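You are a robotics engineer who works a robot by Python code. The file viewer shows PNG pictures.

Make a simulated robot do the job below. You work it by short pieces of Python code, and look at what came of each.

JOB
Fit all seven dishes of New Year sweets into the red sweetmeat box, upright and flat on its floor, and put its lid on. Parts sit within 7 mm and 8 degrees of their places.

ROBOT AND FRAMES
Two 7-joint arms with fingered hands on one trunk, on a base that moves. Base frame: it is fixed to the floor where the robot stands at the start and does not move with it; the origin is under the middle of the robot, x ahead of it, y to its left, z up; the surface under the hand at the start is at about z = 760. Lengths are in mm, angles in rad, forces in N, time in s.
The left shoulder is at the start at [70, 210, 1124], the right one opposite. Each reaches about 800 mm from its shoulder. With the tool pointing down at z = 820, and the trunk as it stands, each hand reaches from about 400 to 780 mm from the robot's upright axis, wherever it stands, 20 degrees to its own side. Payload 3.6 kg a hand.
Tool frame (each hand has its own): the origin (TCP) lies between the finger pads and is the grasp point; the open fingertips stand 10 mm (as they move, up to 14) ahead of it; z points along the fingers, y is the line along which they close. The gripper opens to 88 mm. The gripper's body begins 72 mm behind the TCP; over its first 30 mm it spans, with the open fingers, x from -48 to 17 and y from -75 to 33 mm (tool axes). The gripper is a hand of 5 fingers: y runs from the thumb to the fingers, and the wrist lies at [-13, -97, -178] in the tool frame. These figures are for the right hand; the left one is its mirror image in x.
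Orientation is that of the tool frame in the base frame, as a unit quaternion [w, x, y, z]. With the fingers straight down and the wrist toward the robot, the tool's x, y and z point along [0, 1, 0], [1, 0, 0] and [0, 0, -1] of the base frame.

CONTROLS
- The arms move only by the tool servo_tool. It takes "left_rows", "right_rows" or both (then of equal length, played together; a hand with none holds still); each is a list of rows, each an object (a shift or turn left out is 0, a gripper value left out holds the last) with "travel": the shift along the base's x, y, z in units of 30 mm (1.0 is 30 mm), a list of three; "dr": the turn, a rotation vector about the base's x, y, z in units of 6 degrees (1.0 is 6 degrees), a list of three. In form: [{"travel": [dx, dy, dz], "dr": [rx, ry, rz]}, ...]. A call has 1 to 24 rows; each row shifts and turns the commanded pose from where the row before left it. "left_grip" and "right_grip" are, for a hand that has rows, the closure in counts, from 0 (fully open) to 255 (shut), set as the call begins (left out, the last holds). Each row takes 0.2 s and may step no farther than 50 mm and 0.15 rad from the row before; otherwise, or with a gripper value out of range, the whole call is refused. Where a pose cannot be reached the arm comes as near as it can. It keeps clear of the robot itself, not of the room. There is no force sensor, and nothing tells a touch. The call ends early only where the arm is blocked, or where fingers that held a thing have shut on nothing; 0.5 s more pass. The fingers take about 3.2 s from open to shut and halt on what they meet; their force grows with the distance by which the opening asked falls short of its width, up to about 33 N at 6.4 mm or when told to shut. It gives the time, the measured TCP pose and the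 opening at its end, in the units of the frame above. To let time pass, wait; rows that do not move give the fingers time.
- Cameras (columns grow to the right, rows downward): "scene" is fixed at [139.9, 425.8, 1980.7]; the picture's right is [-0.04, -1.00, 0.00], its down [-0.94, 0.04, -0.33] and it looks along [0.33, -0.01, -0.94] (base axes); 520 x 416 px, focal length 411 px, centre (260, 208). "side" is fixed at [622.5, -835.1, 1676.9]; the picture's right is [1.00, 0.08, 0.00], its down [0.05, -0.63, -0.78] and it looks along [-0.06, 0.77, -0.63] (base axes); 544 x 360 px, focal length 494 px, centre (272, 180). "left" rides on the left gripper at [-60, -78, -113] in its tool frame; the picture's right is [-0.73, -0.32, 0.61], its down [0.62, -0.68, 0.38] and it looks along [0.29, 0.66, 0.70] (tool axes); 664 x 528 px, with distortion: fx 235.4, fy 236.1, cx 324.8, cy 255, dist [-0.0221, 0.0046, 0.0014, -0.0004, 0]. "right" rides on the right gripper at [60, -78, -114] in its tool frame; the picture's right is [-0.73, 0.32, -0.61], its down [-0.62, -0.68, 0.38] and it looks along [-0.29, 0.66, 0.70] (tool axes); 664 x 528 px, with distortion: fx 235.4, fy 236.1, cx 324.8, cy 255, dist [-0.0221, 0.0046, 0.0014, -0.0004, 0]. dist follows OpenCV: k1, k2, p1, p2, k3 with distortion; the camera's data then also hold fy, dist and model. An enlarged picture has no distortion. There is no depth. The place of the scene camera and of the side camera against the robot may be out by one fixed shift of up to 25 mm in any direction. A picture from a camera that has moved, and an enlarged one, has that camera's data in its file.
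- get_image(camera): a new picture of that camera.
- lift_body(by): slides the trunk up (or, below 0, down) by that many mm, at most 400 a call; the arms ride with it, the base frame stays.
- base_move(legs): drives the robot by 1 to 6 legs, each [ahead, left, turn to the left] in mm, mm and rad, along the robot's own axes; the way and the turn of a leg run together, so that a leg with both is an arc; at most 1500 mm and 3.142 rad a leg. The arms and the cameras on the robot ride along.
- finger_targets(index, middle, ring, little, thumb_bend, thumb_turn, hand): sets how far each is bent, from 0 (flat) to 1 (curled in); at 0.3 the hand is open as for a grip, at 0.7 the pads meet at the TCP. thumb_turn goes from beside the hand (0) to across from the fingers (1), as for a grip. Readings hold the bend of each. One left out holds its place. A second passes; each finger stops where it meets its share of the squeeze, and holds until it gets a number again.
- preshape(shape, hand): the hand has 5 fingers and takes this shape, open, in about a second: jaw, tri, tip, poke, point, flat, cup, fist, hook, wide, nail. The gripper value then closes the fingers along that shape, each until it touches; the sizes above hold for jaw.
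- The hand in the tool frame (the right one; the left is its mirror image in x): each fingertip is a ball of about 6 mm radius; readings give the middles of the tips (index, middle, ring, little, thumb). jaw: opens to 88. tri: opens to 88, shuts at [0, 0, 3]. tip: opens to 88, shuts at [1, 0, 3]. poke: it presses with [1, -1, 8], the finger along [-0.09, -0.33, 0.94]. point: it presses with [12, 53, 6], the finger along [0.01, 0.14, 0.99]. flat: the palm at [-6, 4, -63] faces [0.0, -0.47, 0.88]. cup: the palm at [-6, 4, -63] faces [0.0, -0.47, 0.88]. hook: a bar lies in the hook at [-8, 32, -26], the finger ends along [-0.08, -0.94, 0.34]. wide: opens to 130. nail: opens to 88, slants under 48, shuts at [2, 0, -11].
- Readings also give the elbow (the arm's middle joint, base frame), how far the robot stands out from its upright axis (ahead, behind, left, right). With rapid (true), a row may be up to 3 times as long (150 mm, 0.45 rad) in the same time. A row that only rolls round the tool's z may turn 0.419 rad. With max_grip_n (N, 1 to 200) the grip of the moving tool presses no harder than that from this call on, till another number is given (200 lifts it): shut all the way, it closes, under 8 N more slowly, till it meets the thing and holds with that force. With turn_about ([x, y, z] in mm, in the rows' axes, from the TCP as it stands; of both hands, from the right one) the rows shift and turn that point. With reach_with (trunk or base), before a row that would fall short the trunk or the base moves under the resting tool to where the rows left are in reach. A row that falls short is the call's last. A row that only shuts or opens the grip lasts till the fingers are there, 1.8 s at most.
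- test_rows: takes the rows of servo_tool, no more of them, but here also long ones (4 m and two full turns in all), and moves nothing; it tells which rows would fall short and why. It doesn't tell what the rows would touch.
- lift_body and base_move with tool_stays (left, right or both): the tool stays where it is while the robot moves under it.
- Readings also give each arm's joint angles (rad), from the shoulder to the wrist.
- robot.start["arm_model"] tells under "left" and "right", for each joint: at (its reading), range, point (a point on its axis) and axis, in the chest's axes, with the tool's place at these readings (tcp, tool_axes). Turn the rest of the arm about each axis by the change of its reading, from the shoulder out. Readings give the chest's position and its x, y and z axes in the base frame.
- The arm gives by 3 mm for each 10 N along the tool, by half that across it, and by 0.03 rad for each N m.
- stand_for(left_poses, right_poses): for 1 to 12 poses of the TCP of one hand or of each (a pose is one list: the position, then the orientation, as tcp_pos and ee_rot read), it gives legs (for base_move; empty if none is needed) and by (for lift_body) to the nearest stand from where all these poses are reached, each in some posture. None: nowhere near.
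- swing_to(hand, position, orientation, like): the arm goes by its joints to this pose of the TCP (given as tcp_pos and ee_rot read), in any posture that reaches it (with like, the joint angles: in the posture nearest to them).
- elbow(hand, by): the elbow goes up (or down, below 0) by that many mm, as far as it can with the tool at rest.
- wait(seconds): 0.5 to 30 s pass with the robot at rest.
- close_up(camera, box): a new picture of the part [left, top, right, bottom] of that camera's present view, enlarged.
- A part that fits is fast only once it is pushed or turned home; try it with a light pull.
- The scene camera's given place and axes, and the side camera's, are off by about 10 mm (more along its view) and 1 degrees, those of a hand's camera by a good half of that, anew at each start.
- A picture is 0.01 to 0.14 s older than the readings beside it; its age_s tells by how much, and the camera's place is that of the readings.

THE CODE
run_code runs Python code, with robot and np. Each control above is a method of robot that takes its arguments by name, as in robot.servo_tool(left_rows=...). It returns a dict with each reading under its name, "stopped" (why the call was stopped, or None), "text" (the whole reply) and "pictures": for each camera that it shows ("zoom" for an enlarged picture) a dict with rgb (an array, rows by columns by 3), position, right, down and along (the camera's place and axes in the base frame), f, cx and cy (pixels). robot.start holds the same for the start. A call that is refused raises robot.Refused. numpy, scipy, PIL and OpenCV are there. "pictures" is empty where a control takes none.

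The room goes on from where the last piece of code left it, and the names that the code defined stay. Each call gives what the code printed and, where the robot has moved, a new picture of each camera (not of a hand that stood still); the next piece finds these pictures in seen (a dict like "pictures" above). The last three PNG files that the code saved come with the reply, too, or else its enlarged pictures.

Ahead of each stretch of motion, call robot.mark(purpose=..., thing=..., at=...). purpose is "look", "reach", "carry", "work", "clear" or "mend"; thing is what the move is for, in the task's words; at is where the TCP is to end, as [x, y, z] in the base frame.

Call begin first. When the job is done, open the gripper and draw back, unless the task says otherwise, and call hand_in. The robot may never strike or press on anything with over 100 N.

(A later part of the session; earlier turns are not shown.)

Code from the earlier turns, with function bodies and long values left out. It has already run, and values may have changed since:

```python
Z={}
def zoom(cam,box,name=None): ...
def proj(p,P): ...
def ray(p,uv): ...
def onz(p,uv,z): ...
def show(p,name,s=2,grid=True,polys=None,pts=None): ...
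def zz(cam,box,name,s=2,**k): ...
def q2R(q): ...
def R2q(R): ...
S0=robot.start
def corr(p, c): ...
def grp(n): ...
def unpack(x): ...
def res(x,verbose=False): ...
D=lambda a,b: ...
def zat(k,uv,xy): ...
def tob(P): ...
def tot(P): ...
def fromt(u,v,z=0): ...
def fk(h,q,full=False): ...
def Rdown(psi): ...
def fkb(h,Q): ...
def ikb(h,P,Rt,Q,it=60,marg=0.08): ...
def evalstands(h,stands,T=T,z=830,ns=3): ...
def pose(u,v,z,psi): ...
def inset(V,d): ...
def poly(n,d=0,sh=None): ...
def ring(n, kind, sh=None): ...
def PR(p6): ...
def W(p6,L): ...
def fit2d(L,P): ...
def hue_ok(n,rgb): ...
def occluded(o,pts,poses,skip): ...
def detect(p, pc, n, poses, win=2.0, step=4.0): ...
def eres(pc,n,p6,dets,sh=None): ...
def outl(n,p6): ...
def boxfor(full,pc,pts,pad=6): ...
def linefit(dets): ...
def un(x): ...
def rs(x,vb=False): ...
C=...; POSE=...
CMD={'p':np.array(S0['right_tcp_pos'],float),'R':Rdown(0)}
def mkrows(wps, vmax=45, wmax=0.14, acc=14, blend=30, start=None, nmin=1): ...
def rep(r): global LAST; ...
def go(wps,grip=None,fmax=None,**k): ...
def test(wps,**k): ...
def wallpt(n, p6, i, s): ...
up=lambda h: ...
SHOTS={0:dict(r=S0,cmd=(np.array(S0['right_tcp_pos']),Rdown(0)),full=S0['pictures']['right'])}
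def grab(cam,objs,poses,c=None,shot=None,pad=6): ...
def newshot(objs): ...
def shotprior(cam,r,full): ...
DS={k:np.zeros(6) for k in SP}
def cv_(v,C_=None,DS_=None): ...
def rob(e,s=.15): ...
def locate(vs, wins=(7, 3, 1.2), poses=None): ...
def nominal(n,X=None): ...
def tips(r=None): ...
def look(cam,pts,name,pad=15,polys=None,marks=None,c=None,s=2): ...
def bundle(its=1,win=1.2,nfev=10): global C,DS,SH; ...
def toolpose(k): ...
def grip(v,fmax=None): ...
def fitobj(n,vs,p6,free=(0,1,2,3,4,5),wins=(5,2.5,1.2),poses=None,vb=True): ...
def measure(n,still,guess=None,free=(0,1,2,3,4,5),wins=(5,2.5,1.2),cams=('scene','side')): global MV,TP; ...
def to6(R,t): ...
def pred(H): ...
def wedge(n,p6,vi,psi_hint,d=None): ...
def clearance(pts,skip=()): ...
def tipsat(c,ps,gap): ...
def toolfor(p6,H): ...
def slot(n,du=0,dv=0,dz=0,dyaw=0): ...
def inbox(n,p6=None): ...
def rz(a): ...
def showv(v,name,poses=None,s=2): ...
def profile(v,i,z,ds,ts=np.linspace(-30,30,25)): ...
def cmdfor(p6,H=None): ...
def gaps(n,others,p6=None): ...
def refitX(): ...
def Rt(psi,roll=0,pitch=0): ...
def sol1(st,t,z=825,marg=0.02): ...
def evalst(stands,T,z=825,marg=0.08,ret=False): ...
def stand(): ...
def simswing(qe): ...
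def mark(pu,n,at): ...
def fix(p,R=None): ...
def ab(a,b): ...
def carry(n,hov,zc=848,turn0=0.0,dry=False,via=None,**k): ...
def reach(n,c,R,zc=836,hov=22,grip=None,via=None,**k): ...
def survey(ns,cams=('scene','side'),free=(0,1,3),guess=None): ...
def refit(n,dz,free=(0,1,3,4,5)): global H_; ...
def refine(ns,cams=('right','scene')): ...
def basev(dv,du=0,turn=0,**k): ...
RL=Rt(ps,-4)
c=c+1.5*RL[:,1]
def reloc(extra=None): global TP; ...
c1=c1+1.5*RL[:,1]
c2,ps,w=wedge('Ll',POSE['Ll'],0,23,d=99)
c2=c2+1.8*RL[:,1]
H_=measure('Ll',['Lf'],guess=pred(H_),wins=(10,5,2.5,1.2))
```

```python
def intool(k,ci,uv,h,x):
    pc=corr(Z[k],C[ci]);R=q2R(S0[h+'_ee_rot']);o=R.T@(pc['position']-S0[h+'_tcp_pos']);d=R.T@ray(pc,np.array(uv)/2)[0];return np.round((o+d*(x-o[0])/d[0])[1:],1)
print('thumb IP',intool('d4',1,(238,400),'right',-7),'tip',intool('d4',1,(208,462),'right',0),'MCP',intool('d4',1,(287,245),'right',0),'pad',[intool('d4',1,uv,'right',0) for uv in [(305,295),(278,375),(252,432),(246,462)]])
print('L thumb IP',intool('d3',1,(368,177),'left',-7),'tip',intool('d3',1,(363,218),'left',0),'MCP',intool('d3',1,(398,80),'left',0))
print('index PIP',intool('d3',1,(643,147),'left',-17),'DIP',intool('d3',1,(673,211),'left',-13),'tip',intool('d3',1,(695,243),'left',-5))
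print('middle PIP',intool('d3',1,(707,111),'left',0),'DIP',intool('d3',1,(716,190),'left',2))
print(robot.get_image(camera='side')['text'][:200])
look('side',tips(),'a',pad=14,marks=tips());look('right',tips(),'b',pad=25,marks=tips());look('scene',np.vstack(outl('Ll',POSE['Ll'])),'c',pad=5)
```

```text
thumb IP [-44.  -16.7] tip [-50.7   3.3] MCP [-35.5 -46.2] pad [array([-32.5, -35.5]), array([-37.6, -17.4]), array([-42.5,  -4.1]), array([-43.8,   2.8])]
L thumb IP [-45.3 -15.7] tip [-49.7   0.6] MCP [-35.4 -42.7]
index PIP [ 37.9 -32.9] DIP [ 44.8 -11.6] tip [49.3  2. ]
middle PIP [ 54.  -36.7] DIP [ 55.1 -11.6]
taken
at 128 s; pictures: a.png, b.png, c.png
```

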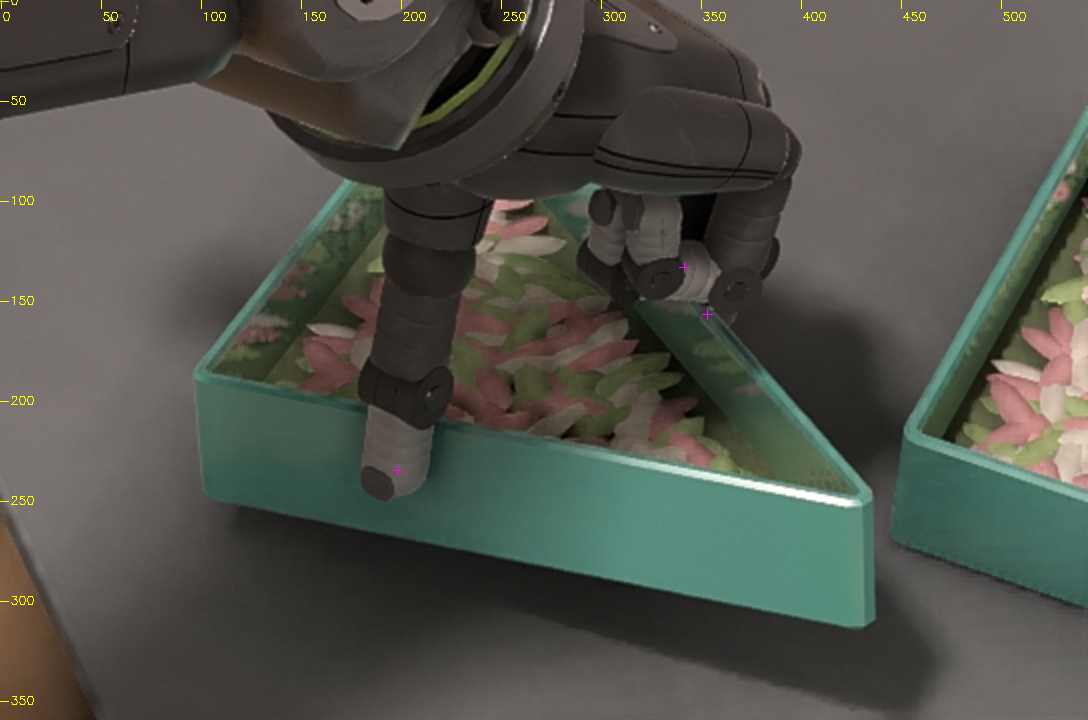

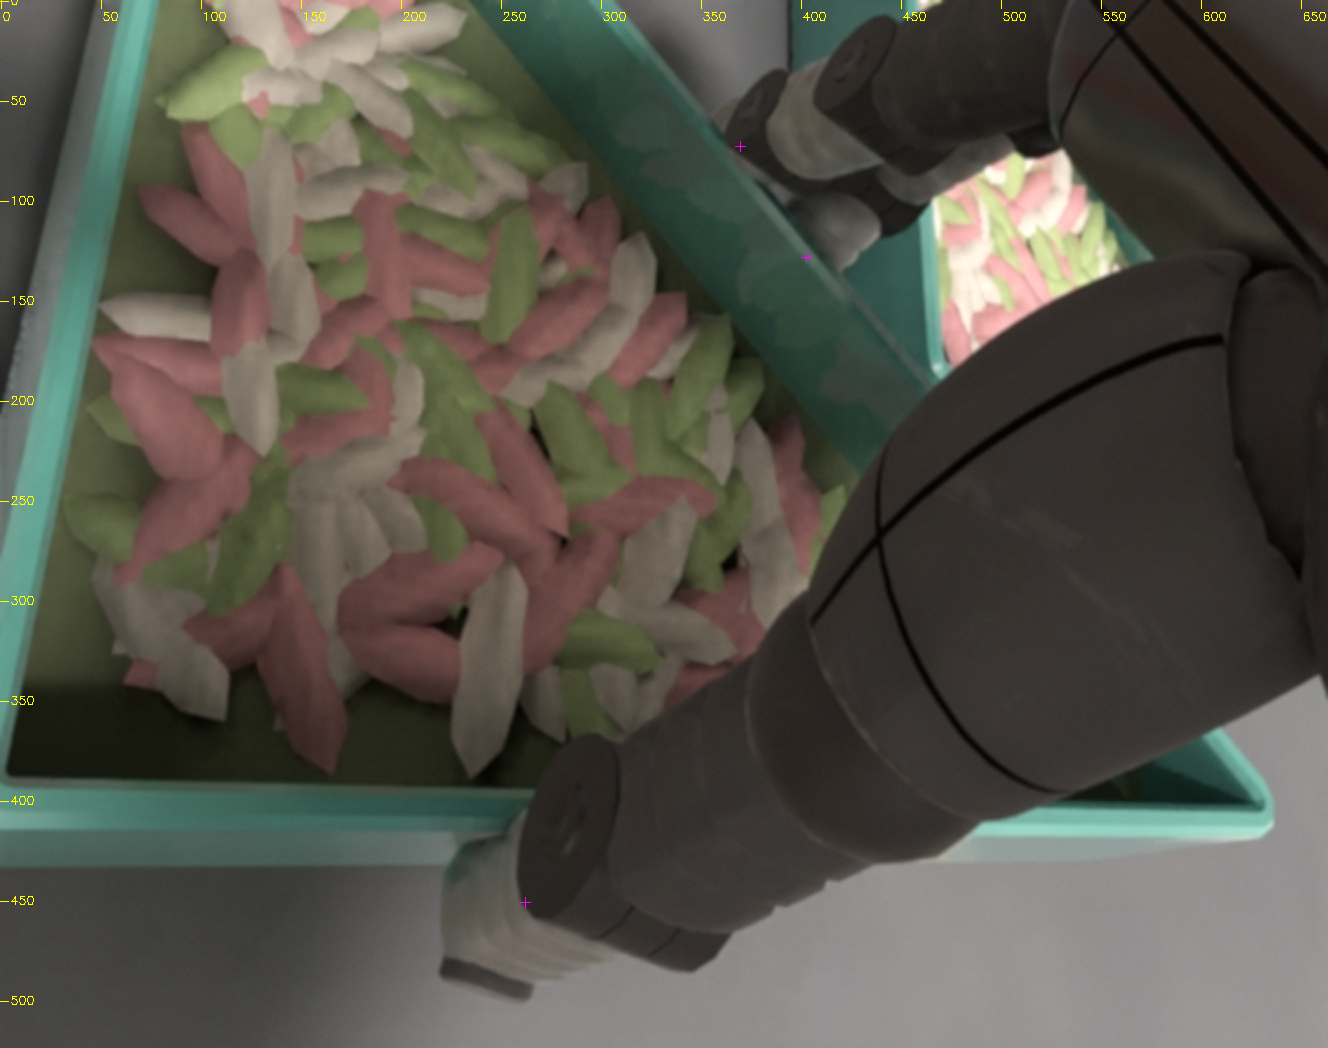

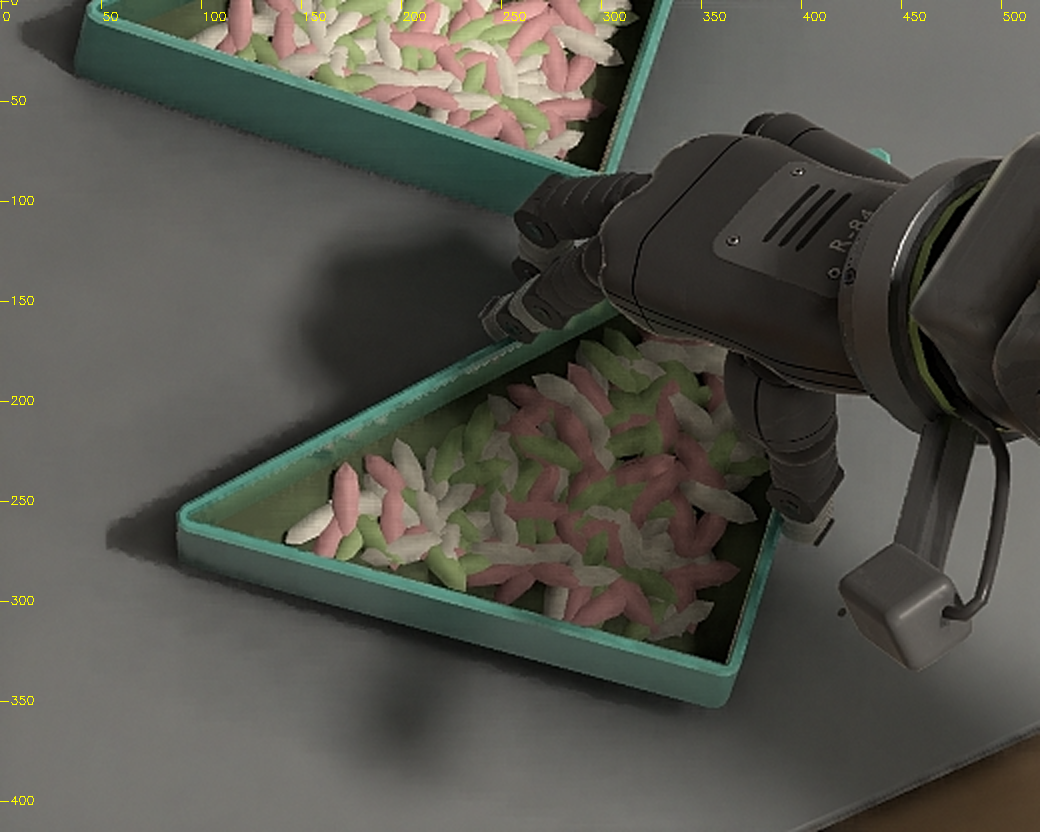

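```python
p=CMD['p'].copy();xb=CMD['R'][:,0].copy();xb[2]=0
mark('mend','Ll',p-up(22.5))
go([(p-up(22.5)-4*xb,None)],vmax=10,acc=5)
grip(0)
POSE['Ll']=np.array([677.5,108.3,799.833,np.radians(-67),0,0])
H_=measure('Ll',[],free=(0,1,3),wins=(8,4,2,1.2));reloc()
c,ps,w=wedge('Ll',POSE['Ll'],0,23,d=113)
mark('mend','Ll',c+up(16))
go([(CMD['p']+up(17),None),fix(c+up(17),Rt(ps-np.radians(4)))],vmax=15,acc=7,blend=6)
rep(robot.preshape(shape='wide',hand='right'))
H_=measure('Ll',['Lf'],free=(0,1,3));reloc()
look('side',tips(),'a',pad=14,marks=tips());look('right',tips(),'b',pad=25,marks=tips());look('scene',tips(),'c',pad=15,marks=tips())
```

```text
t 129.4 stopped None tcp [689.7  87.8 797.2] err [ 1.583 -0.014  2.022] rot err deg [ 0.278 -0.379  0.146]
 gap 76.0 [0.33, 0.42, 1.0, 1.0, 0.33, 0.98] [[7.2, 44.6, 4.5], [-6.0, 37.2, 3.7], [-21.1, -4.4, -54.1], [-30.7, -4.5, -58.9], [-0.5, -45.8, 3.1]]
 q [1.606, 2.224, -2.068, 1.773, 1.237, -0.475, 0.195] elbow [425.7, -156.4, 1105.3] base [8.6, 78.2, 1.257] chest [6.7, 80.6, 1123.1]
t 131.1 stopped None tcp [689.6  88.2 794.2] err [ 1.483  0.386 -0.978] rot err deg [-0.042 -0.244  0.241]
 gap 83.1 [0.29, 0.3, 0.96, 0.97, 0.34, 0.98] [[7.3, 50.1, 1.7], [-6.7, 50.5, 3.5], [-21.4, -6.7, -47.2], [-32.0, -7.2, -53.2], [-1.0, -51.5, 1.1]]
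 q [1.604, 2.22, -2.068, 1.773, 1.234, -0.478, 0.199] elbow [424.0, -152.9, 1102.6] base [8.6, 78.2, 1.257] chest [7.1, 79.5, 1124.2]
cam in tool [  57.933  -79.104 -114.111] [-0.289  0.658  0.695] [-0.726  0.322 -0.607]
Ll [677.636 107.76  799.833] yaw/tilt deg [-66.61   0.     0.  ] sd [0.06 0.07 0.  ] [0.06 0.   0.  ]
    right o0:-1.3 i1:-0.4
    scene o0:0.1 o2:0.0 i1:0.1 b1:0.1
    side o0:0.2 o1:-0.2 i2:-0.1 b2:-0.0
tool [689.684  87.312 794.372] vs cmd [ 1.567 -0.502 -0.805] [ 0.124 -0.265  0.232]
in hand: centroid [22.592  5.783 -7.016] up axis deg [-3.957  0.217] yaw -158.7839649954075
('right', 36) [ 0.581 -1.763 -0.76   0.001 -0.    -0.002] 2 0.2
tool [689.689  87.564 796.023] [ 1.572 -0.25   0.846] [ 0.089 -0.636  1.823]
t 132.8 stopped None tcp [672.4 101.  815.8] err [ 1.467 -0.544 -0.187] rot err deg [-0.096 -0.113 -0.12 ]
 gap 81.2 [0.3, 0.3, 0.95, 0.96, 0.34, 0.98] [[7.3, 50.1, 1.7], [-6.7, 50.5, 3.5], [-21.4, -6.7, -47.2], [-30.9, -6.8, -51.9], [1.4, -50.3, 1.2]]
 q [1.611, 2.264, -2.005, 1.861, 1.234, -0.565, 0.295] elbow [415.9, -167.2, 1104.8] base [8.6, 78.2, 1.257] chest [8.2, 79.0, 1124.5]
t 133.7 stopped None tcp [672.3 101.4 815.8] err [ 1.367 -0.144 -0.187] rot err deg [-0.096 -0.113 -0.12 ]
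 gap 128.9 [0.14, 0.16, 0.17, 0.12, 0.0, 1.0] [[4.7, 68.4, -11.0], [-8.3, 70.2, -11.2], [-24.6, 66.0, -11.2], [-39.8, 59.4, -23.6], [-1.1, -69.9, -11.9]]
 q [1.611, 2.264, -2.005, 1.862, 1.232, -0.565, 0.295] elbow [415.9, -167.2, 1104.8] base [8.6, 78.2, 1.257] chest [8.1, 79.0, 1124.5]
cam in tool [  59.502  -78.32  -113.34 ] [-0.29   0.659  0.694] [-0.726  0.321 -0.608]
('right', 37) [ 0.235 -5.932  1.374  0.001 -0.    -0.002] 3 1.0
Ll [677.584 107.83  799.833] yaw/tilt deg [-66.66   0.     0.  ] sd [0.07 0.08 0.  ] [0.06 0.   0.  ]
    right i1:-0.5 b1:0.3
    scene o0:0.3 o2:0.1 i1:0.2 b1:-0.2
    side o0:0.1 i2:-0.0 b2:-0.0
tool [673.791 106.846 816.862] vs cmd [2.858 5.302 0.875] [ 0.071 -0.259 -0.04 ]
in hand: centroid [-1.788  3.504 17.026] up axis deg [ 0.038 -0.036] yaw -161.8218864181012
('right', 37) [ 0.5   -1.163 -0.248  0.001  0.    -0.001] 7 12.5
tool [672.4   102.029 816.329] [1.467 0.485 0.342] [0.1   0.629 0.529]
at 134 s; pictures: scene, right, side, a.png, b.png, c.png
```

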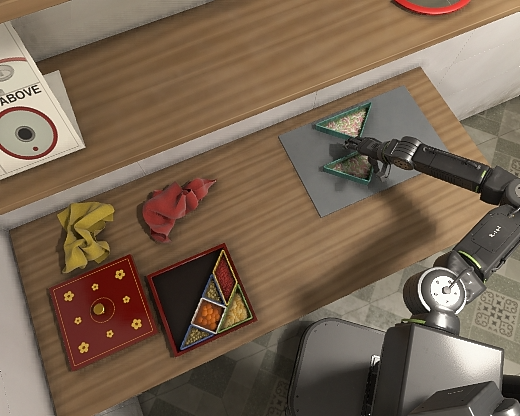

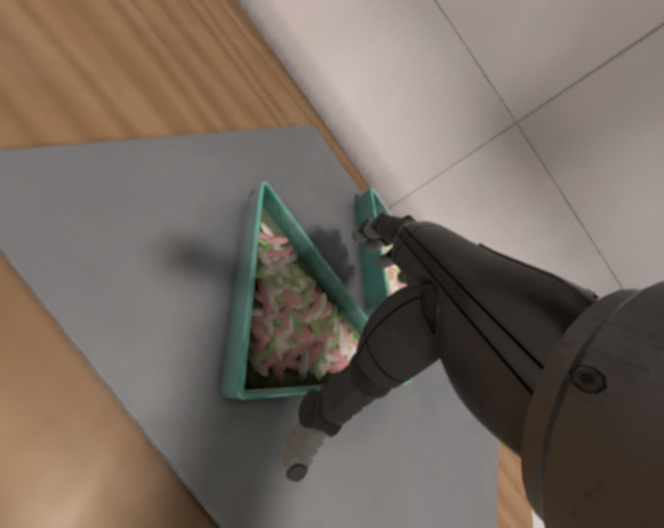

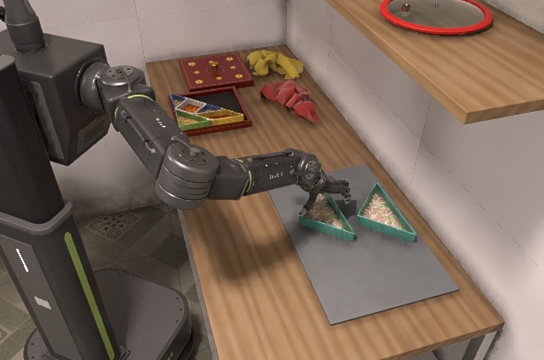

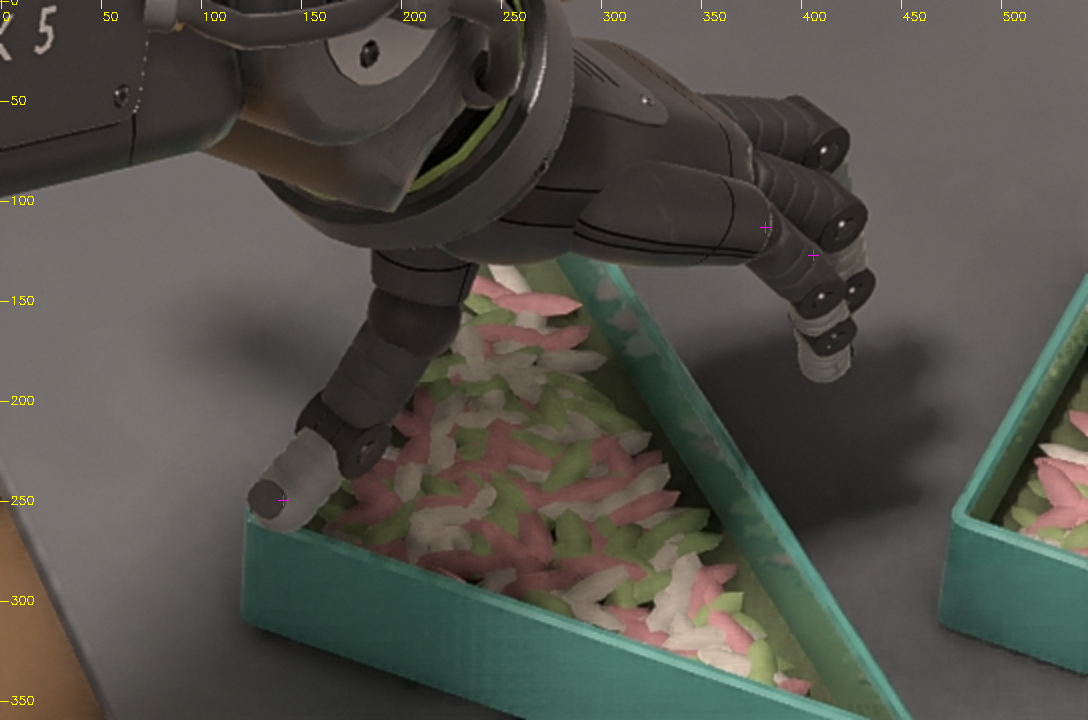

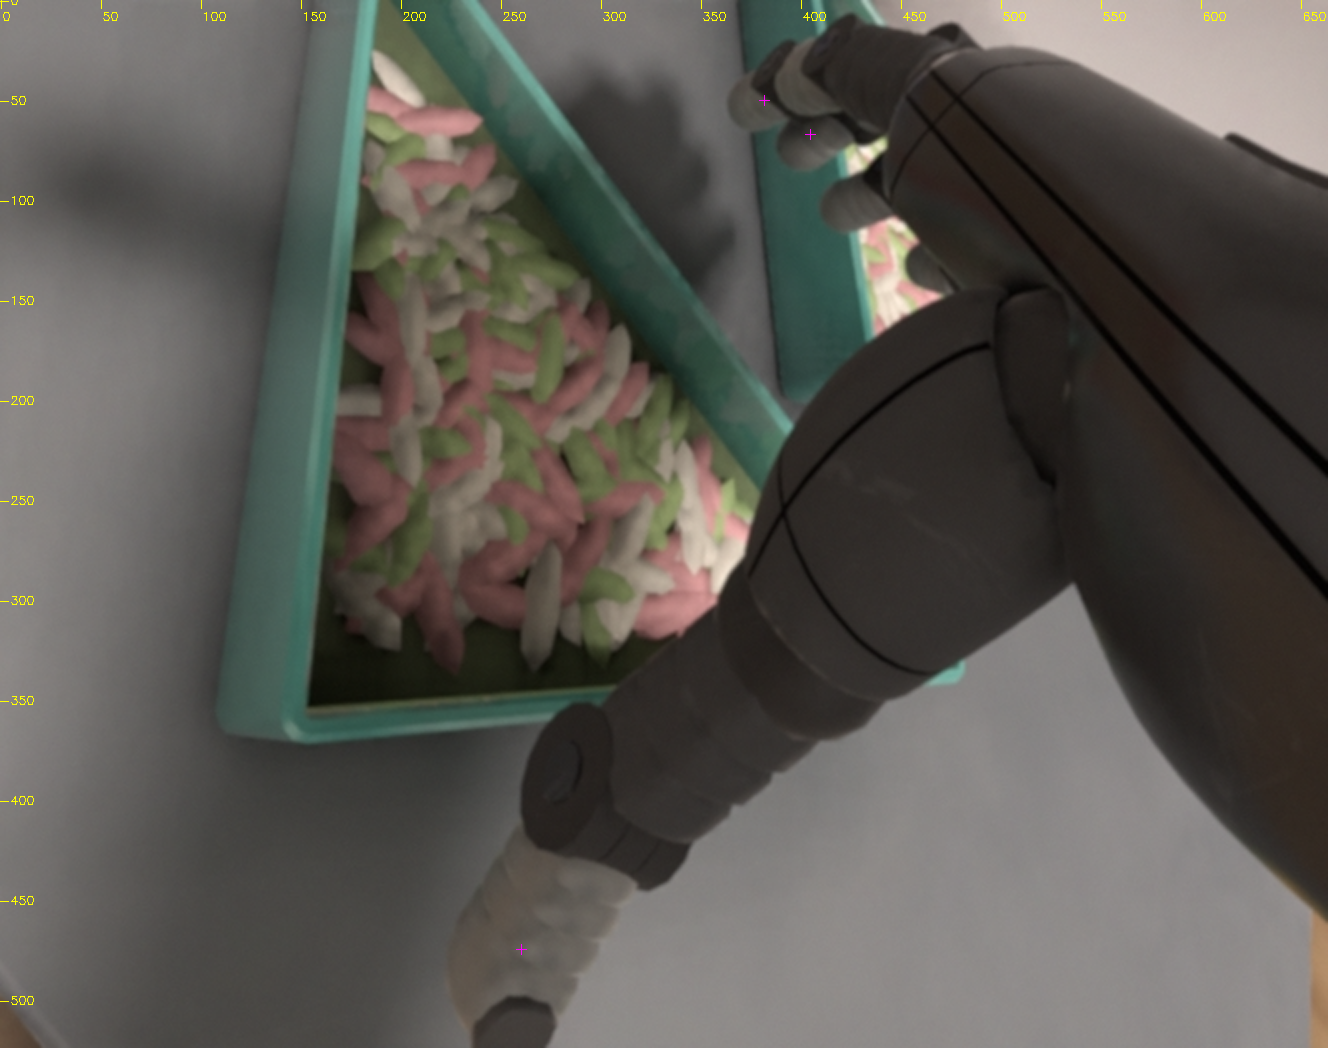

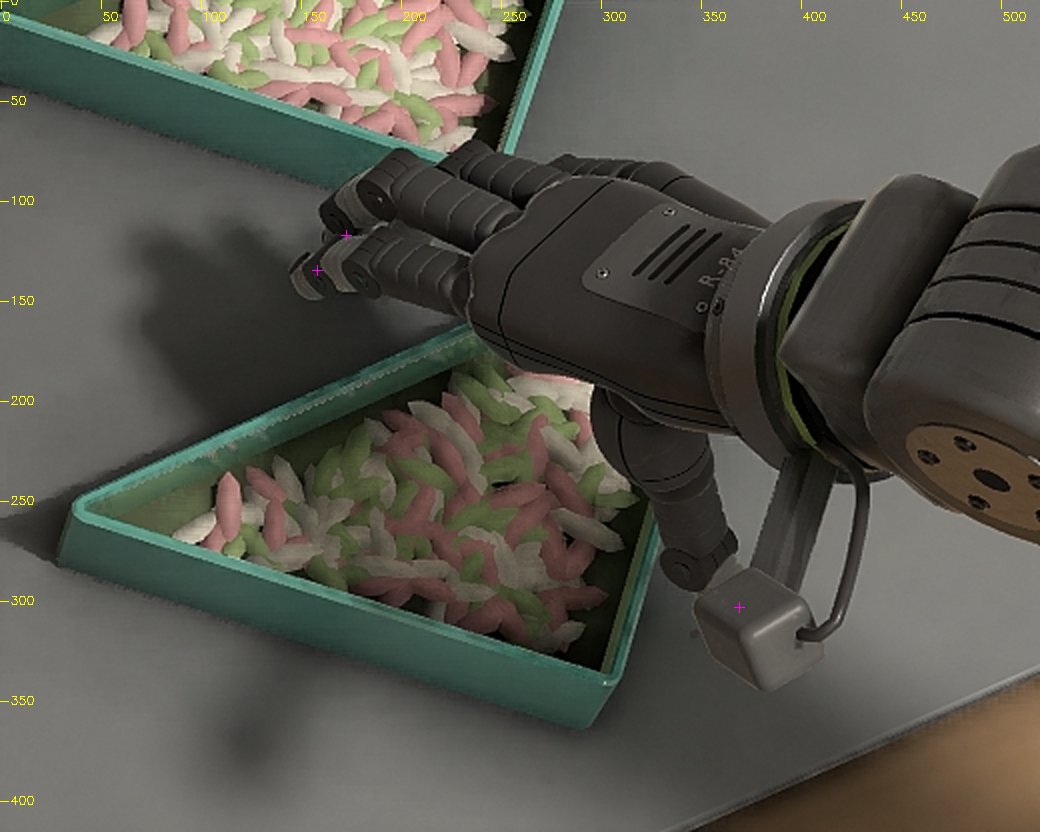

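```python
WT=np.array([[4.7,68.8,-11.0],[-8.3,70.0,-11.2],[-24.6,66.0,-11.2],[-39.8,59.4,-23.6],[0,-49,1.5]])
def widepose(n,p6,hint,d=113,roll=-8,pitch=6,depth=7.5,clr=2.5):
    c,ps,w=wedge(n,p6,0,hint,d=d);R=Rt(ps+np.radians(1),roll,pitch)
    mid=R@np.array([-0.9,12,-2.5]);t=c-mid
    hp,a=wallpt(n,p6,0,0);no=np.array([np.cos(a),np.sin(a),0]);f=np.array([np.cos(ps),np.sin(ps),0])
    t=t+f*((1.6+5.8+clr)-(t+R@WT[0]-hp)@no)/(f@no)
    t[2]=p6[2]-depth-(R@WT[0])[2]
    return t,R
t,RW=widepose('Ll',POSE['Ll'],23)
tp=t+WT@RW.T;print(t,'depths',799.8-tp[:,2],clearance(tp),clearance(tp,['Ll']))
mark('mend','Ll',t)
rep(robot.finger_targets(thumb_bend=0.3,hand='right'))
test([fix(t+up(18),RW),fix(t)])
look('side',tips(),'a',pad=14,marks=tips())
```

```text
[664.543  93.956 789.275] depths [  7.467   5.585   2.902 -12.108   6.93 ] [('Ll', 2.3), ('Ll', 8.5), ('Ll', 11.3), ('Ll', 11.8), ('Ll', 5.9)] [('Lf', 62.8), ('Lf', 50.3), ('Lf', 36.6), ('Lf', 26.0), ('Lf', 127.5)]
t 134.7 stopped None tcp [672.3 101.3 815.8] err [ 1.367 -0.244 -0.187] rot err deg [-0.038 -0.265 -0.12 ]
 gap 105.7 [0.13, 0.15, 0.12, 0.01, 0.31, 1.0] [[5.2, 71.2, -12.5], [-8.3, 71.0, -10.6], [-22.8, 71.3, -14.2], [-38.7, 64.0, -29.7], [-11.8, -48.2, 0.0]]
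 q [1.611, 2.264, -2.005, 1.862, 1.232, -0.565, 0.297] elbow [415.9, -167.2, 1104.8] base [8.6, 78.2, 1.257] chest [8.1, 79.0, 1124.5]
5 rows: every row is in reach
right fingertips at the last pose, as now bent (base frame): [[709.0, 149.0, 792.0], [719.0, 139.0, 793.0], [729.0, 130.0, 798.0], [735.0, 118.0, 817.0], [639.0, 51.0, 795.0]]
at 135 s; pictures: scene, right, side, a.png
```

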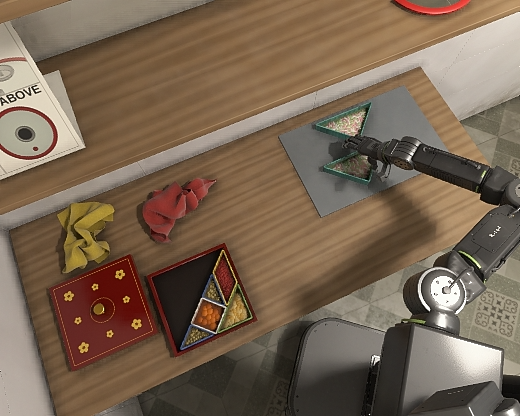

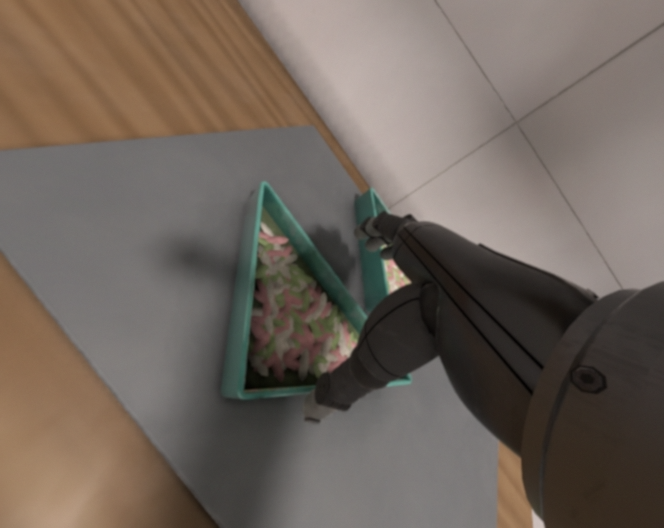

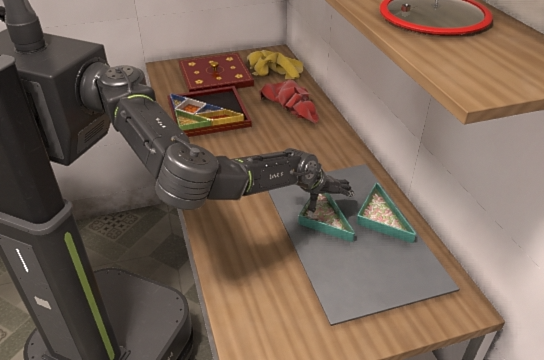

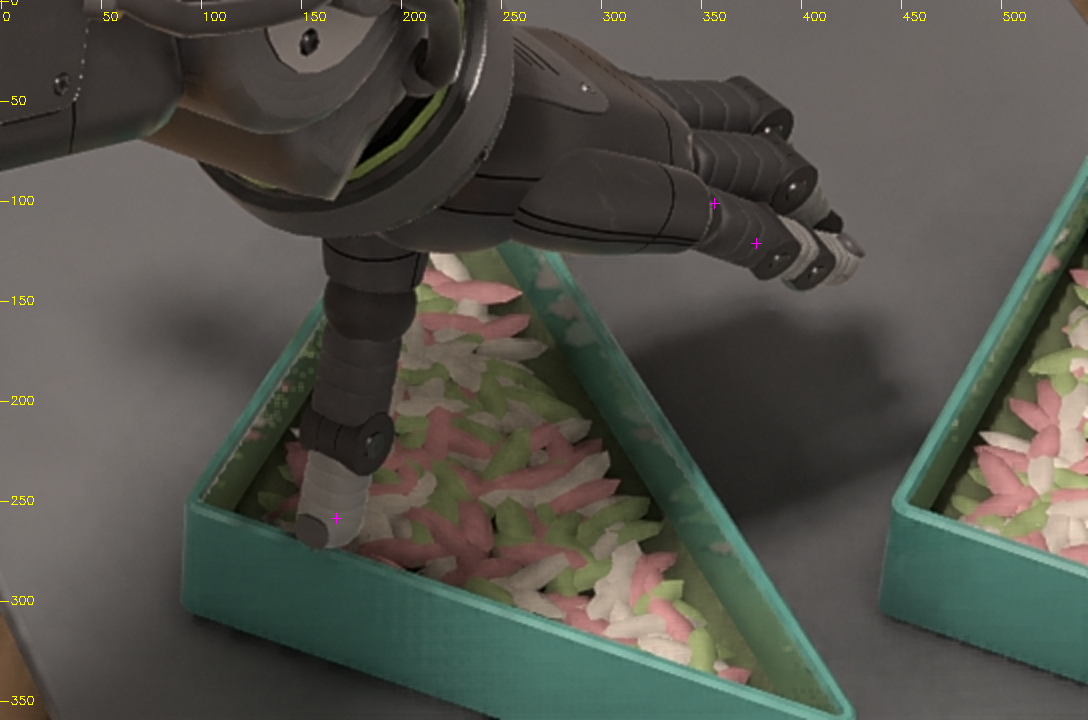

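```python
def mrpose(n,p6,hint,d=103,roll=-2,pitch=0,depth=8.5,yT=-44.5):
    c,ps,w=wedge(n,p6,0,hint,d=d);R=Rt(ps+np.radians(3),roll,pitch);f=np.array([np.cos(ps),np.sin(ps),0])
    t=c-f*(w/2+7.3)-R@np.array([-10.8,yT,1.2]);t[2]=p6[2]-depth-(R@np.array([-10.8,yT,1.2]))[2]
    return t,R
t,RW=mrpose('Ll',POSE['Ll'],23,depth=9)
tp=t+np.array(LAST['right_fingertips'])@RW.T;print(t,'depths',799.8-tp[:,2],clearance(tp),clearance(tp,['Ll']))
assert min(c[1] for c in clearance(tp))>2
mark('mend','Ll',t)
go([fix(t+up(20)-1.5*RW[:,1],RW),fix(t)],vmax=12,acc=6,blend=5,fmax=30)
rep(robot.finger_targets(middle=0.55,ring=0.58,thumb_bend=0.55,hand='right'))
H_=measure('Ll',[],wins=(8,4,2,1.2));reloc()
look('side',tips(),'a',pad=20,marks=tips());look('right',tips(),'b',pad=25,marks=tips());look('scene',tips(),'c',pad=15,marks=tips())
```

```text
[665.945  99.192 791.655] depths [ -4.166  -2.739  -6.842 -22.888   7.733] [('Ll', 5.8), ('Ll', 11.4), ('Ll', 17.9), ('Ll', 17.9), ('Ll', 4.6)] [('Lf', 65.8), ('Lf', 53.0), ('Lf', 39.2), ('Lf', 27.0), ('Lf', 116.5)]
t 136.2 stopped None tcp [665.   97.9 791.3] err [ 0.522 -0.807 -0.013] rot err deg [ 0.111 -0.056  0.218]
 gap 105.8 [0.13, 0.15, 0.12, 0.0, 0.27, 1.0] [[5.2, 71.2, -12.5], [-8.3, 71.0, -10.6], [-22.8, 71.3, -14.2], [-38.4, 64.4, -31.0], [-11.8, -48.2, 0.0]]
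 q [1.587, 2.236, -2.084, 1.822, 1.323, -0.45, 0.093] elbow [421.8, -158.1, 1108.9] base [8.6, 78.2, 1.257] chest [8.2, 79.0, 1124.5]
t 137.6 stopped None tcp [665.8  98.  790.9] err [ 1.322 -0.707 -0.413] rot err deg [ 0.111 -0.056  0.218]
 gap 116.5 [0.12, 0.39, 0.5, 0.0, 0.04, 1.0] [[5.2, 71.2, -12.5], [-10.1, 41.1, -0.1], [-24.1, 28.4, 0.1], [-38.4, 64.4, -31.0], [-17.0, -58.0, -4.9]]
 q [1.587, 2.234, -2.084, 1.822, 1.321, -0.45, 0.096] elbow [421.8, -158.1, 1108.9] base [8.6, 78.2, 1.257] chest [8.3, 79.1, 1124.5]
cam in tool [  61.248  -78.329 -114.376] [-0.292  0.656  0.696] [-0.727  0.321 -0.607]
Ll [677.183 107.993 799.678] yaw/tilt deg [-67.     0.12  -0.02] sd [4.99 9.36 9.42] [1.97 5.44 5.65]
    right b1:0.0
    scene 
    side 
tool [664.927  97.946 791.015] vs cmd [ 0.449 -0.762 -0.298] [ 0.154 -0.021  0.024]
in hand: centroid [-2.921 15.604 -8.613] up axis deg [-1.903 -0.247] yaw -154.04216465381919
('right', 38) [ 0.704  0.177  0.185 -0.     0.    -0.   ] 1 0.0
tool [664.732  97.873 791.44 ] [ 0.254 -0.835  0.127] [-1.068 -0.127  0.54 ]
at 138 s; pictures: scene, right, side, a.png, b.png, c.png
```

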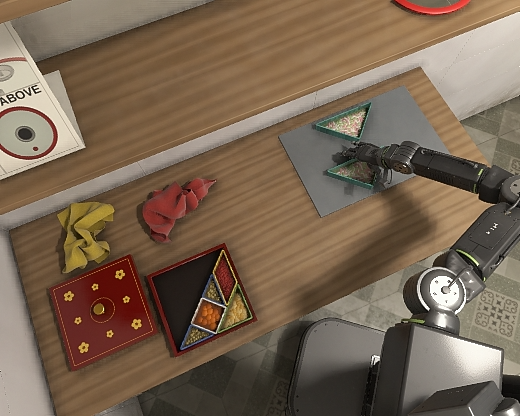

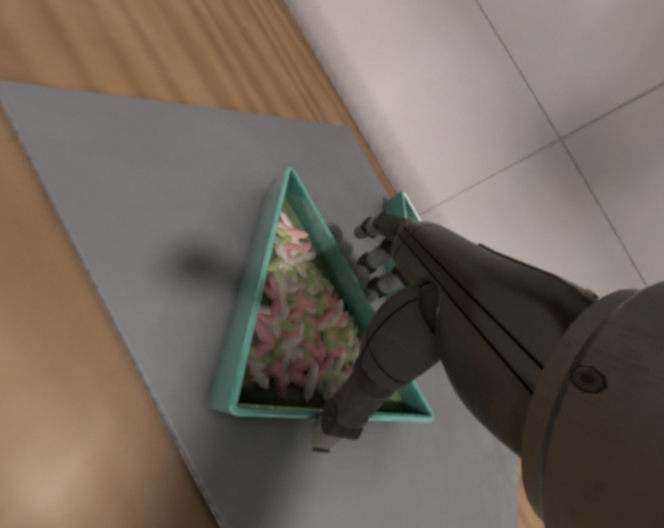

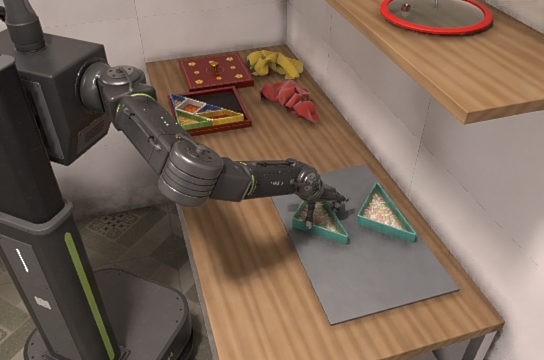

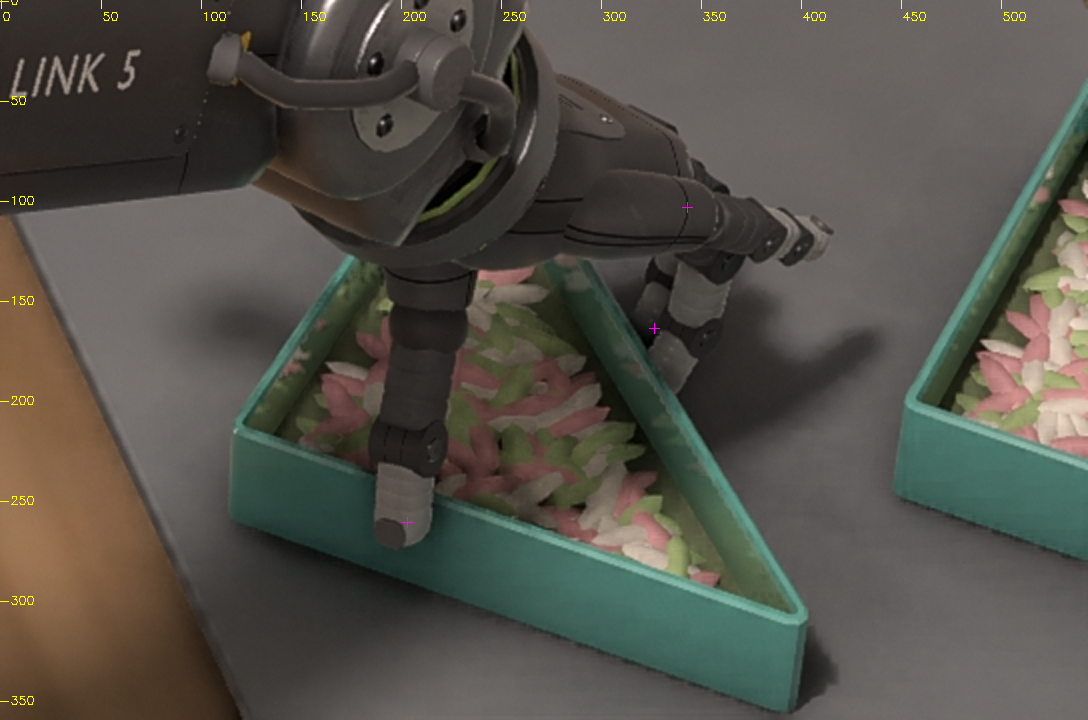

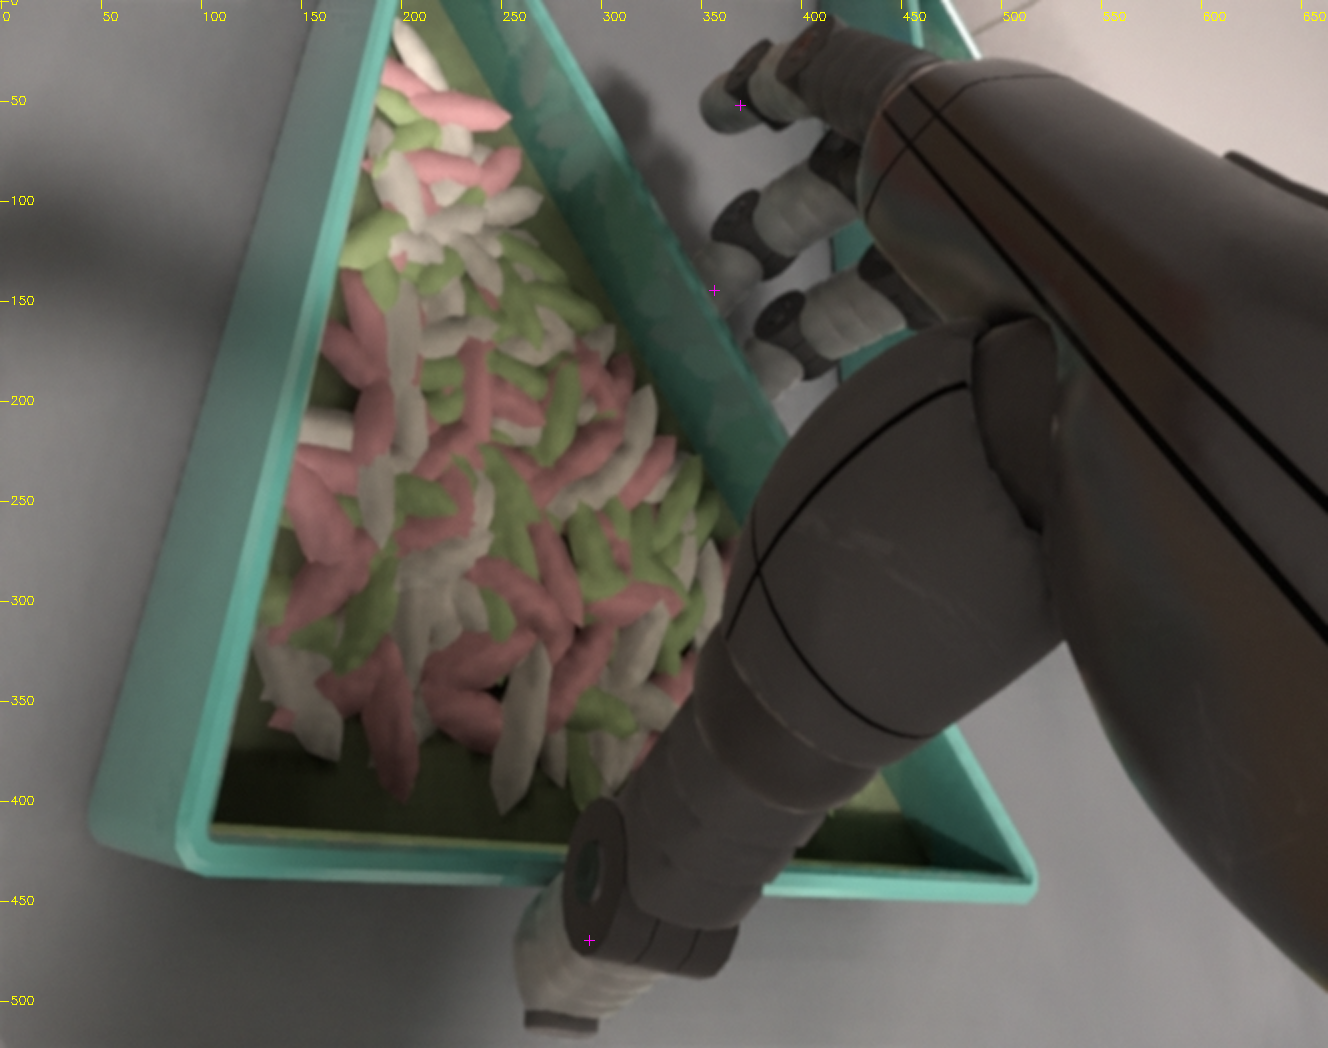

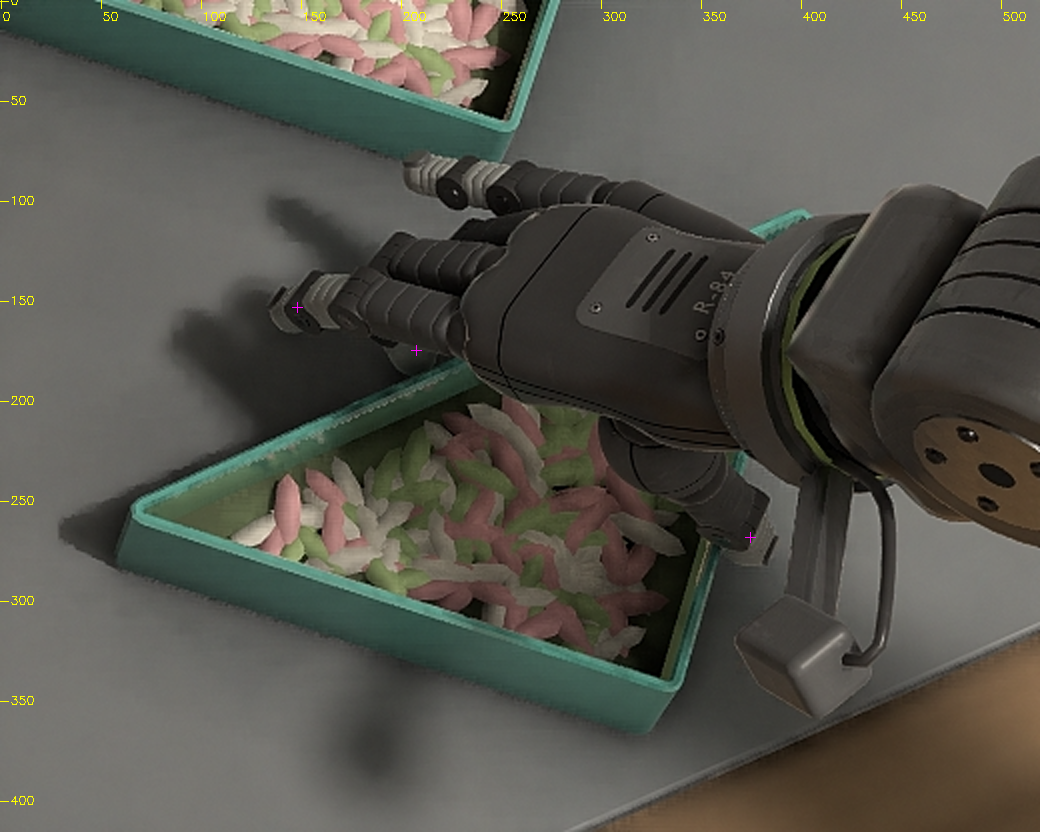

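```python
def fromclicks(name,ci,n,uvs,z=799.833):
    P=onz(corr(Z[name],C[ci]),np.array(uvs)/2,z)[:,:2];c,y,e=fit2d(poly(n,2.6),P);print('click fit',c,np.degrees(y),e);return np.r_[c,z,y,0,0]
POSE['Ll']=fromclicks('c',0,'Ll',[(805,213),(135,510),(676,684)])
H_=measure('Ll',[],wins=(4,2,1.2));reloc()
def gripinfo(n):
    p6=POSE[n];tp=TP[0]+np.array(LAST['right_fingertips'])@TP[1].T;L=(tp-p6[:3])@PR(p6)
    V=poly(n);v=V[0];a=V[-1]-v;b=V[1]-v;bi=a/np.linalg.norm(a)+b/np.linalg.norm(b);bi/=np.linalg.norm(bi)
    print('along bisector',np.round((L[:,:2]-v)@bi,1),'depth',np.round(-L[:,2],1),clearance(tp))
gripinfo('Ll')
```

```text
click fit [662.133  96.602] -66.80069425871592 1.0227542298175365
cam in tool [  61.248  -78.329 -114.376] [-0.292  0.656  0.696] [-0.727  0.321 -0.607]
Ll [662.418  96.666 799.726] yaw/tilt deg [-67.07  -0.34  -0.  ] sd [0.08 0.09 0.12] [0.11 0.21 0.17]
    right o0:-1.2 o2:1.4 i1:-0.9
    scene o0:0.1 o2:0.1 i1:0.1 b1:0.1
    side o0:0.1 o1:0.0 i2:-0.1 b2:-0.1
tool [664.927  97.946 791.015] vs cmd [ 0.449 -0.762 -0.298] [ 0.154 -0.021  0.024]
in hand: centroid [ 0.771 -2.635 -8.734] up axis deg [-1.608  0.113] yaw -153.97465349548492
('right', 39) [ 1.045 -0.94   1.974 -0.003  0.002 -0.004] 3 0.8
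tool [666.341  98.889 790.934] [ 1.863  0.182 -0.379] [0.541 0.889 0.034]
along bisector [122.6 105.1  90.3  79.3  92.2] depth [ -3.5   8.4   8.1 -23.4   3.3] [('Ll', 24.1), ('Ll', 3.9), ('Ll', -1.4), ('Lf', 26.8), ('Ll', -0.4)]
at 138 s; pictures: 609_zoom.png, 611_zoom.png, 613_zoom.png
```

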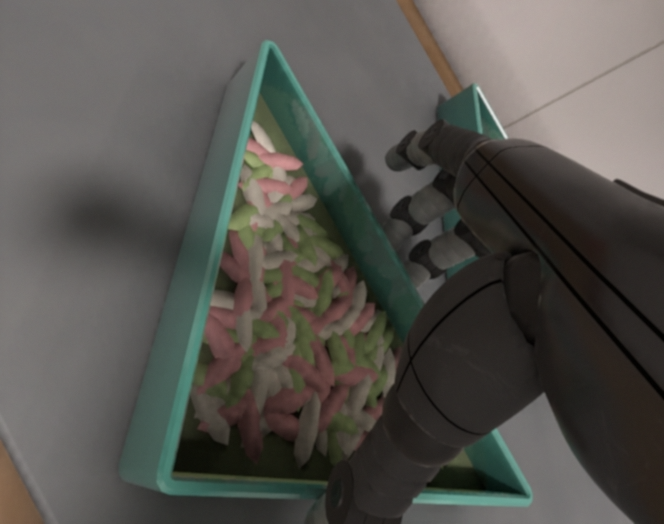

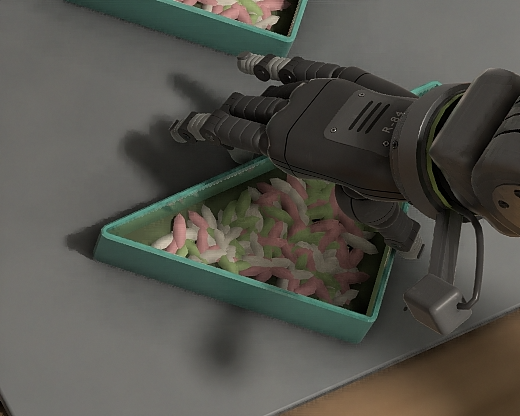

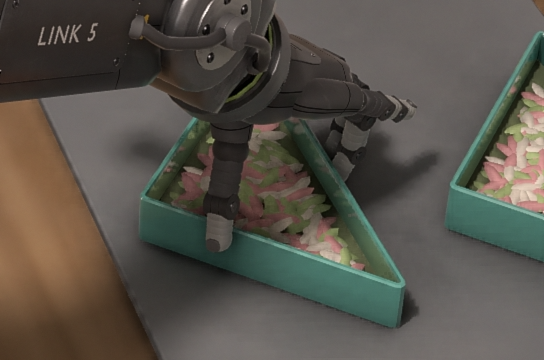

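```python
rep(robot.finger_targets(middle=0.33,ring=0.38,hand='right'))
rep(robot.finger_targets(thumb_bend=0.7,hand='right'))
ft=np.array(LAST['right_fingertips']);sh=(ft[1,1]+ft[2,1])/2-32
POSE['Ll'][:3]+=sh*TP[1][:,1]
H_=measure('Ll',[],wins=(10,5,2.5,1.2));reloc();gripinfo('Ll')
look('side',tips(),'a',pad=20,marks=tips());showv(MV[0],'b');look('scene',tips(),'c',pad=15,marks=tips())
```

```text
t 138.7 stopped None tcp [665.4  97.7 791.1] err [ 0.922 -1.007 -0.213] rot err deg [ 0.004 -0.016  0.217]
 gap 115.9 [0.12, 0.33, 0.38, 0.01, 0.16, 1.0] [[5.2, 71.2, -12.5], [-8.8, 47.1, 2.7], [-22.9, 42.7, -0.1], [-38.0, 65.0, -31.5], [-17.0, -58.0, -4.9]]
 q [1.587, 2.234, -2.084, 1.822, 1.321, -0.452, 0.096] elbow [421.8, -158.1, 1108.9] base [8.5, 78.2, 1.257] chest [8.0, 78.9, 1124.5]
t 139.6 stopped None tcp [664.9  97.7 791.4] err [ 0.422 -1.007  0.087] rot err deg [ 0.004 -0.016  0.217]
 gap 109.4 [0.12, 0.33, 0.38, 0.01, 0.13, 1.0] [[5.2, 71.2, -12.5], [-8.8, 47.1, 2.7], [-22.9, 42.7, -0.1], [-38.0, 65.0, -31.5], [-15.9, -50.5, -1.7]]
 q [1.585, 2.234, -2.082, 1.822, 1.321, -0.452, 0.096] elbow [421.8, -158.1, 1108.9] base [8.6, 78.2, 1.257] chest [7.8, 78.8, 1124.6]
cam in tool [  58.777  -78.572 -113.791] [-0.292  0.655  0.697] [-0.725  0.323 -0.608]
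Ll [665.994 103.035 799.752] yaw/tilt deg [-67.47  -1.52  -0.27] sd [0.1  0.1  0.13] [0.07 0.12 0.19]
    right o0:-1.1 i1:-0.3 i2:-0.9 b2:1.1
    scene o0:0.3 o2:-1.0 i1:0.1 b1:0.4
    side o0:0.4 o1:0.5 i2:-0.5 b2:-0.2
tool [664.917  96.624 791.274] vs cmd [ 0.439 -2.083 -0.039] [-0.07  -0.005  0.088]
in hand: centroid [ 3.097  5.498 -8.621] up axis deg [-0.771  0.645] yaw -153.52368432118496
('right', 40) [-0.441 -2.237  1.906 -0.006  0.002  0.001] 3 6.6
tool [665.916  97.643 790.369] [ 1.438 -1.064 -0.945] [ 1.016 -0.057 -1.031]
along bisector [120.2 104.5  90.2  77.   91.2] depth [ -3.5  11.7   8.7 -23.1   8. ] [('Ll', 17.4), ('Ll', 2.1), ('Ll', 4.3), ('Lf', 26.7), ('Ll', 0.8)]
at 140 s; pictures: scene, right, side, a.png, b.png, c.png
```

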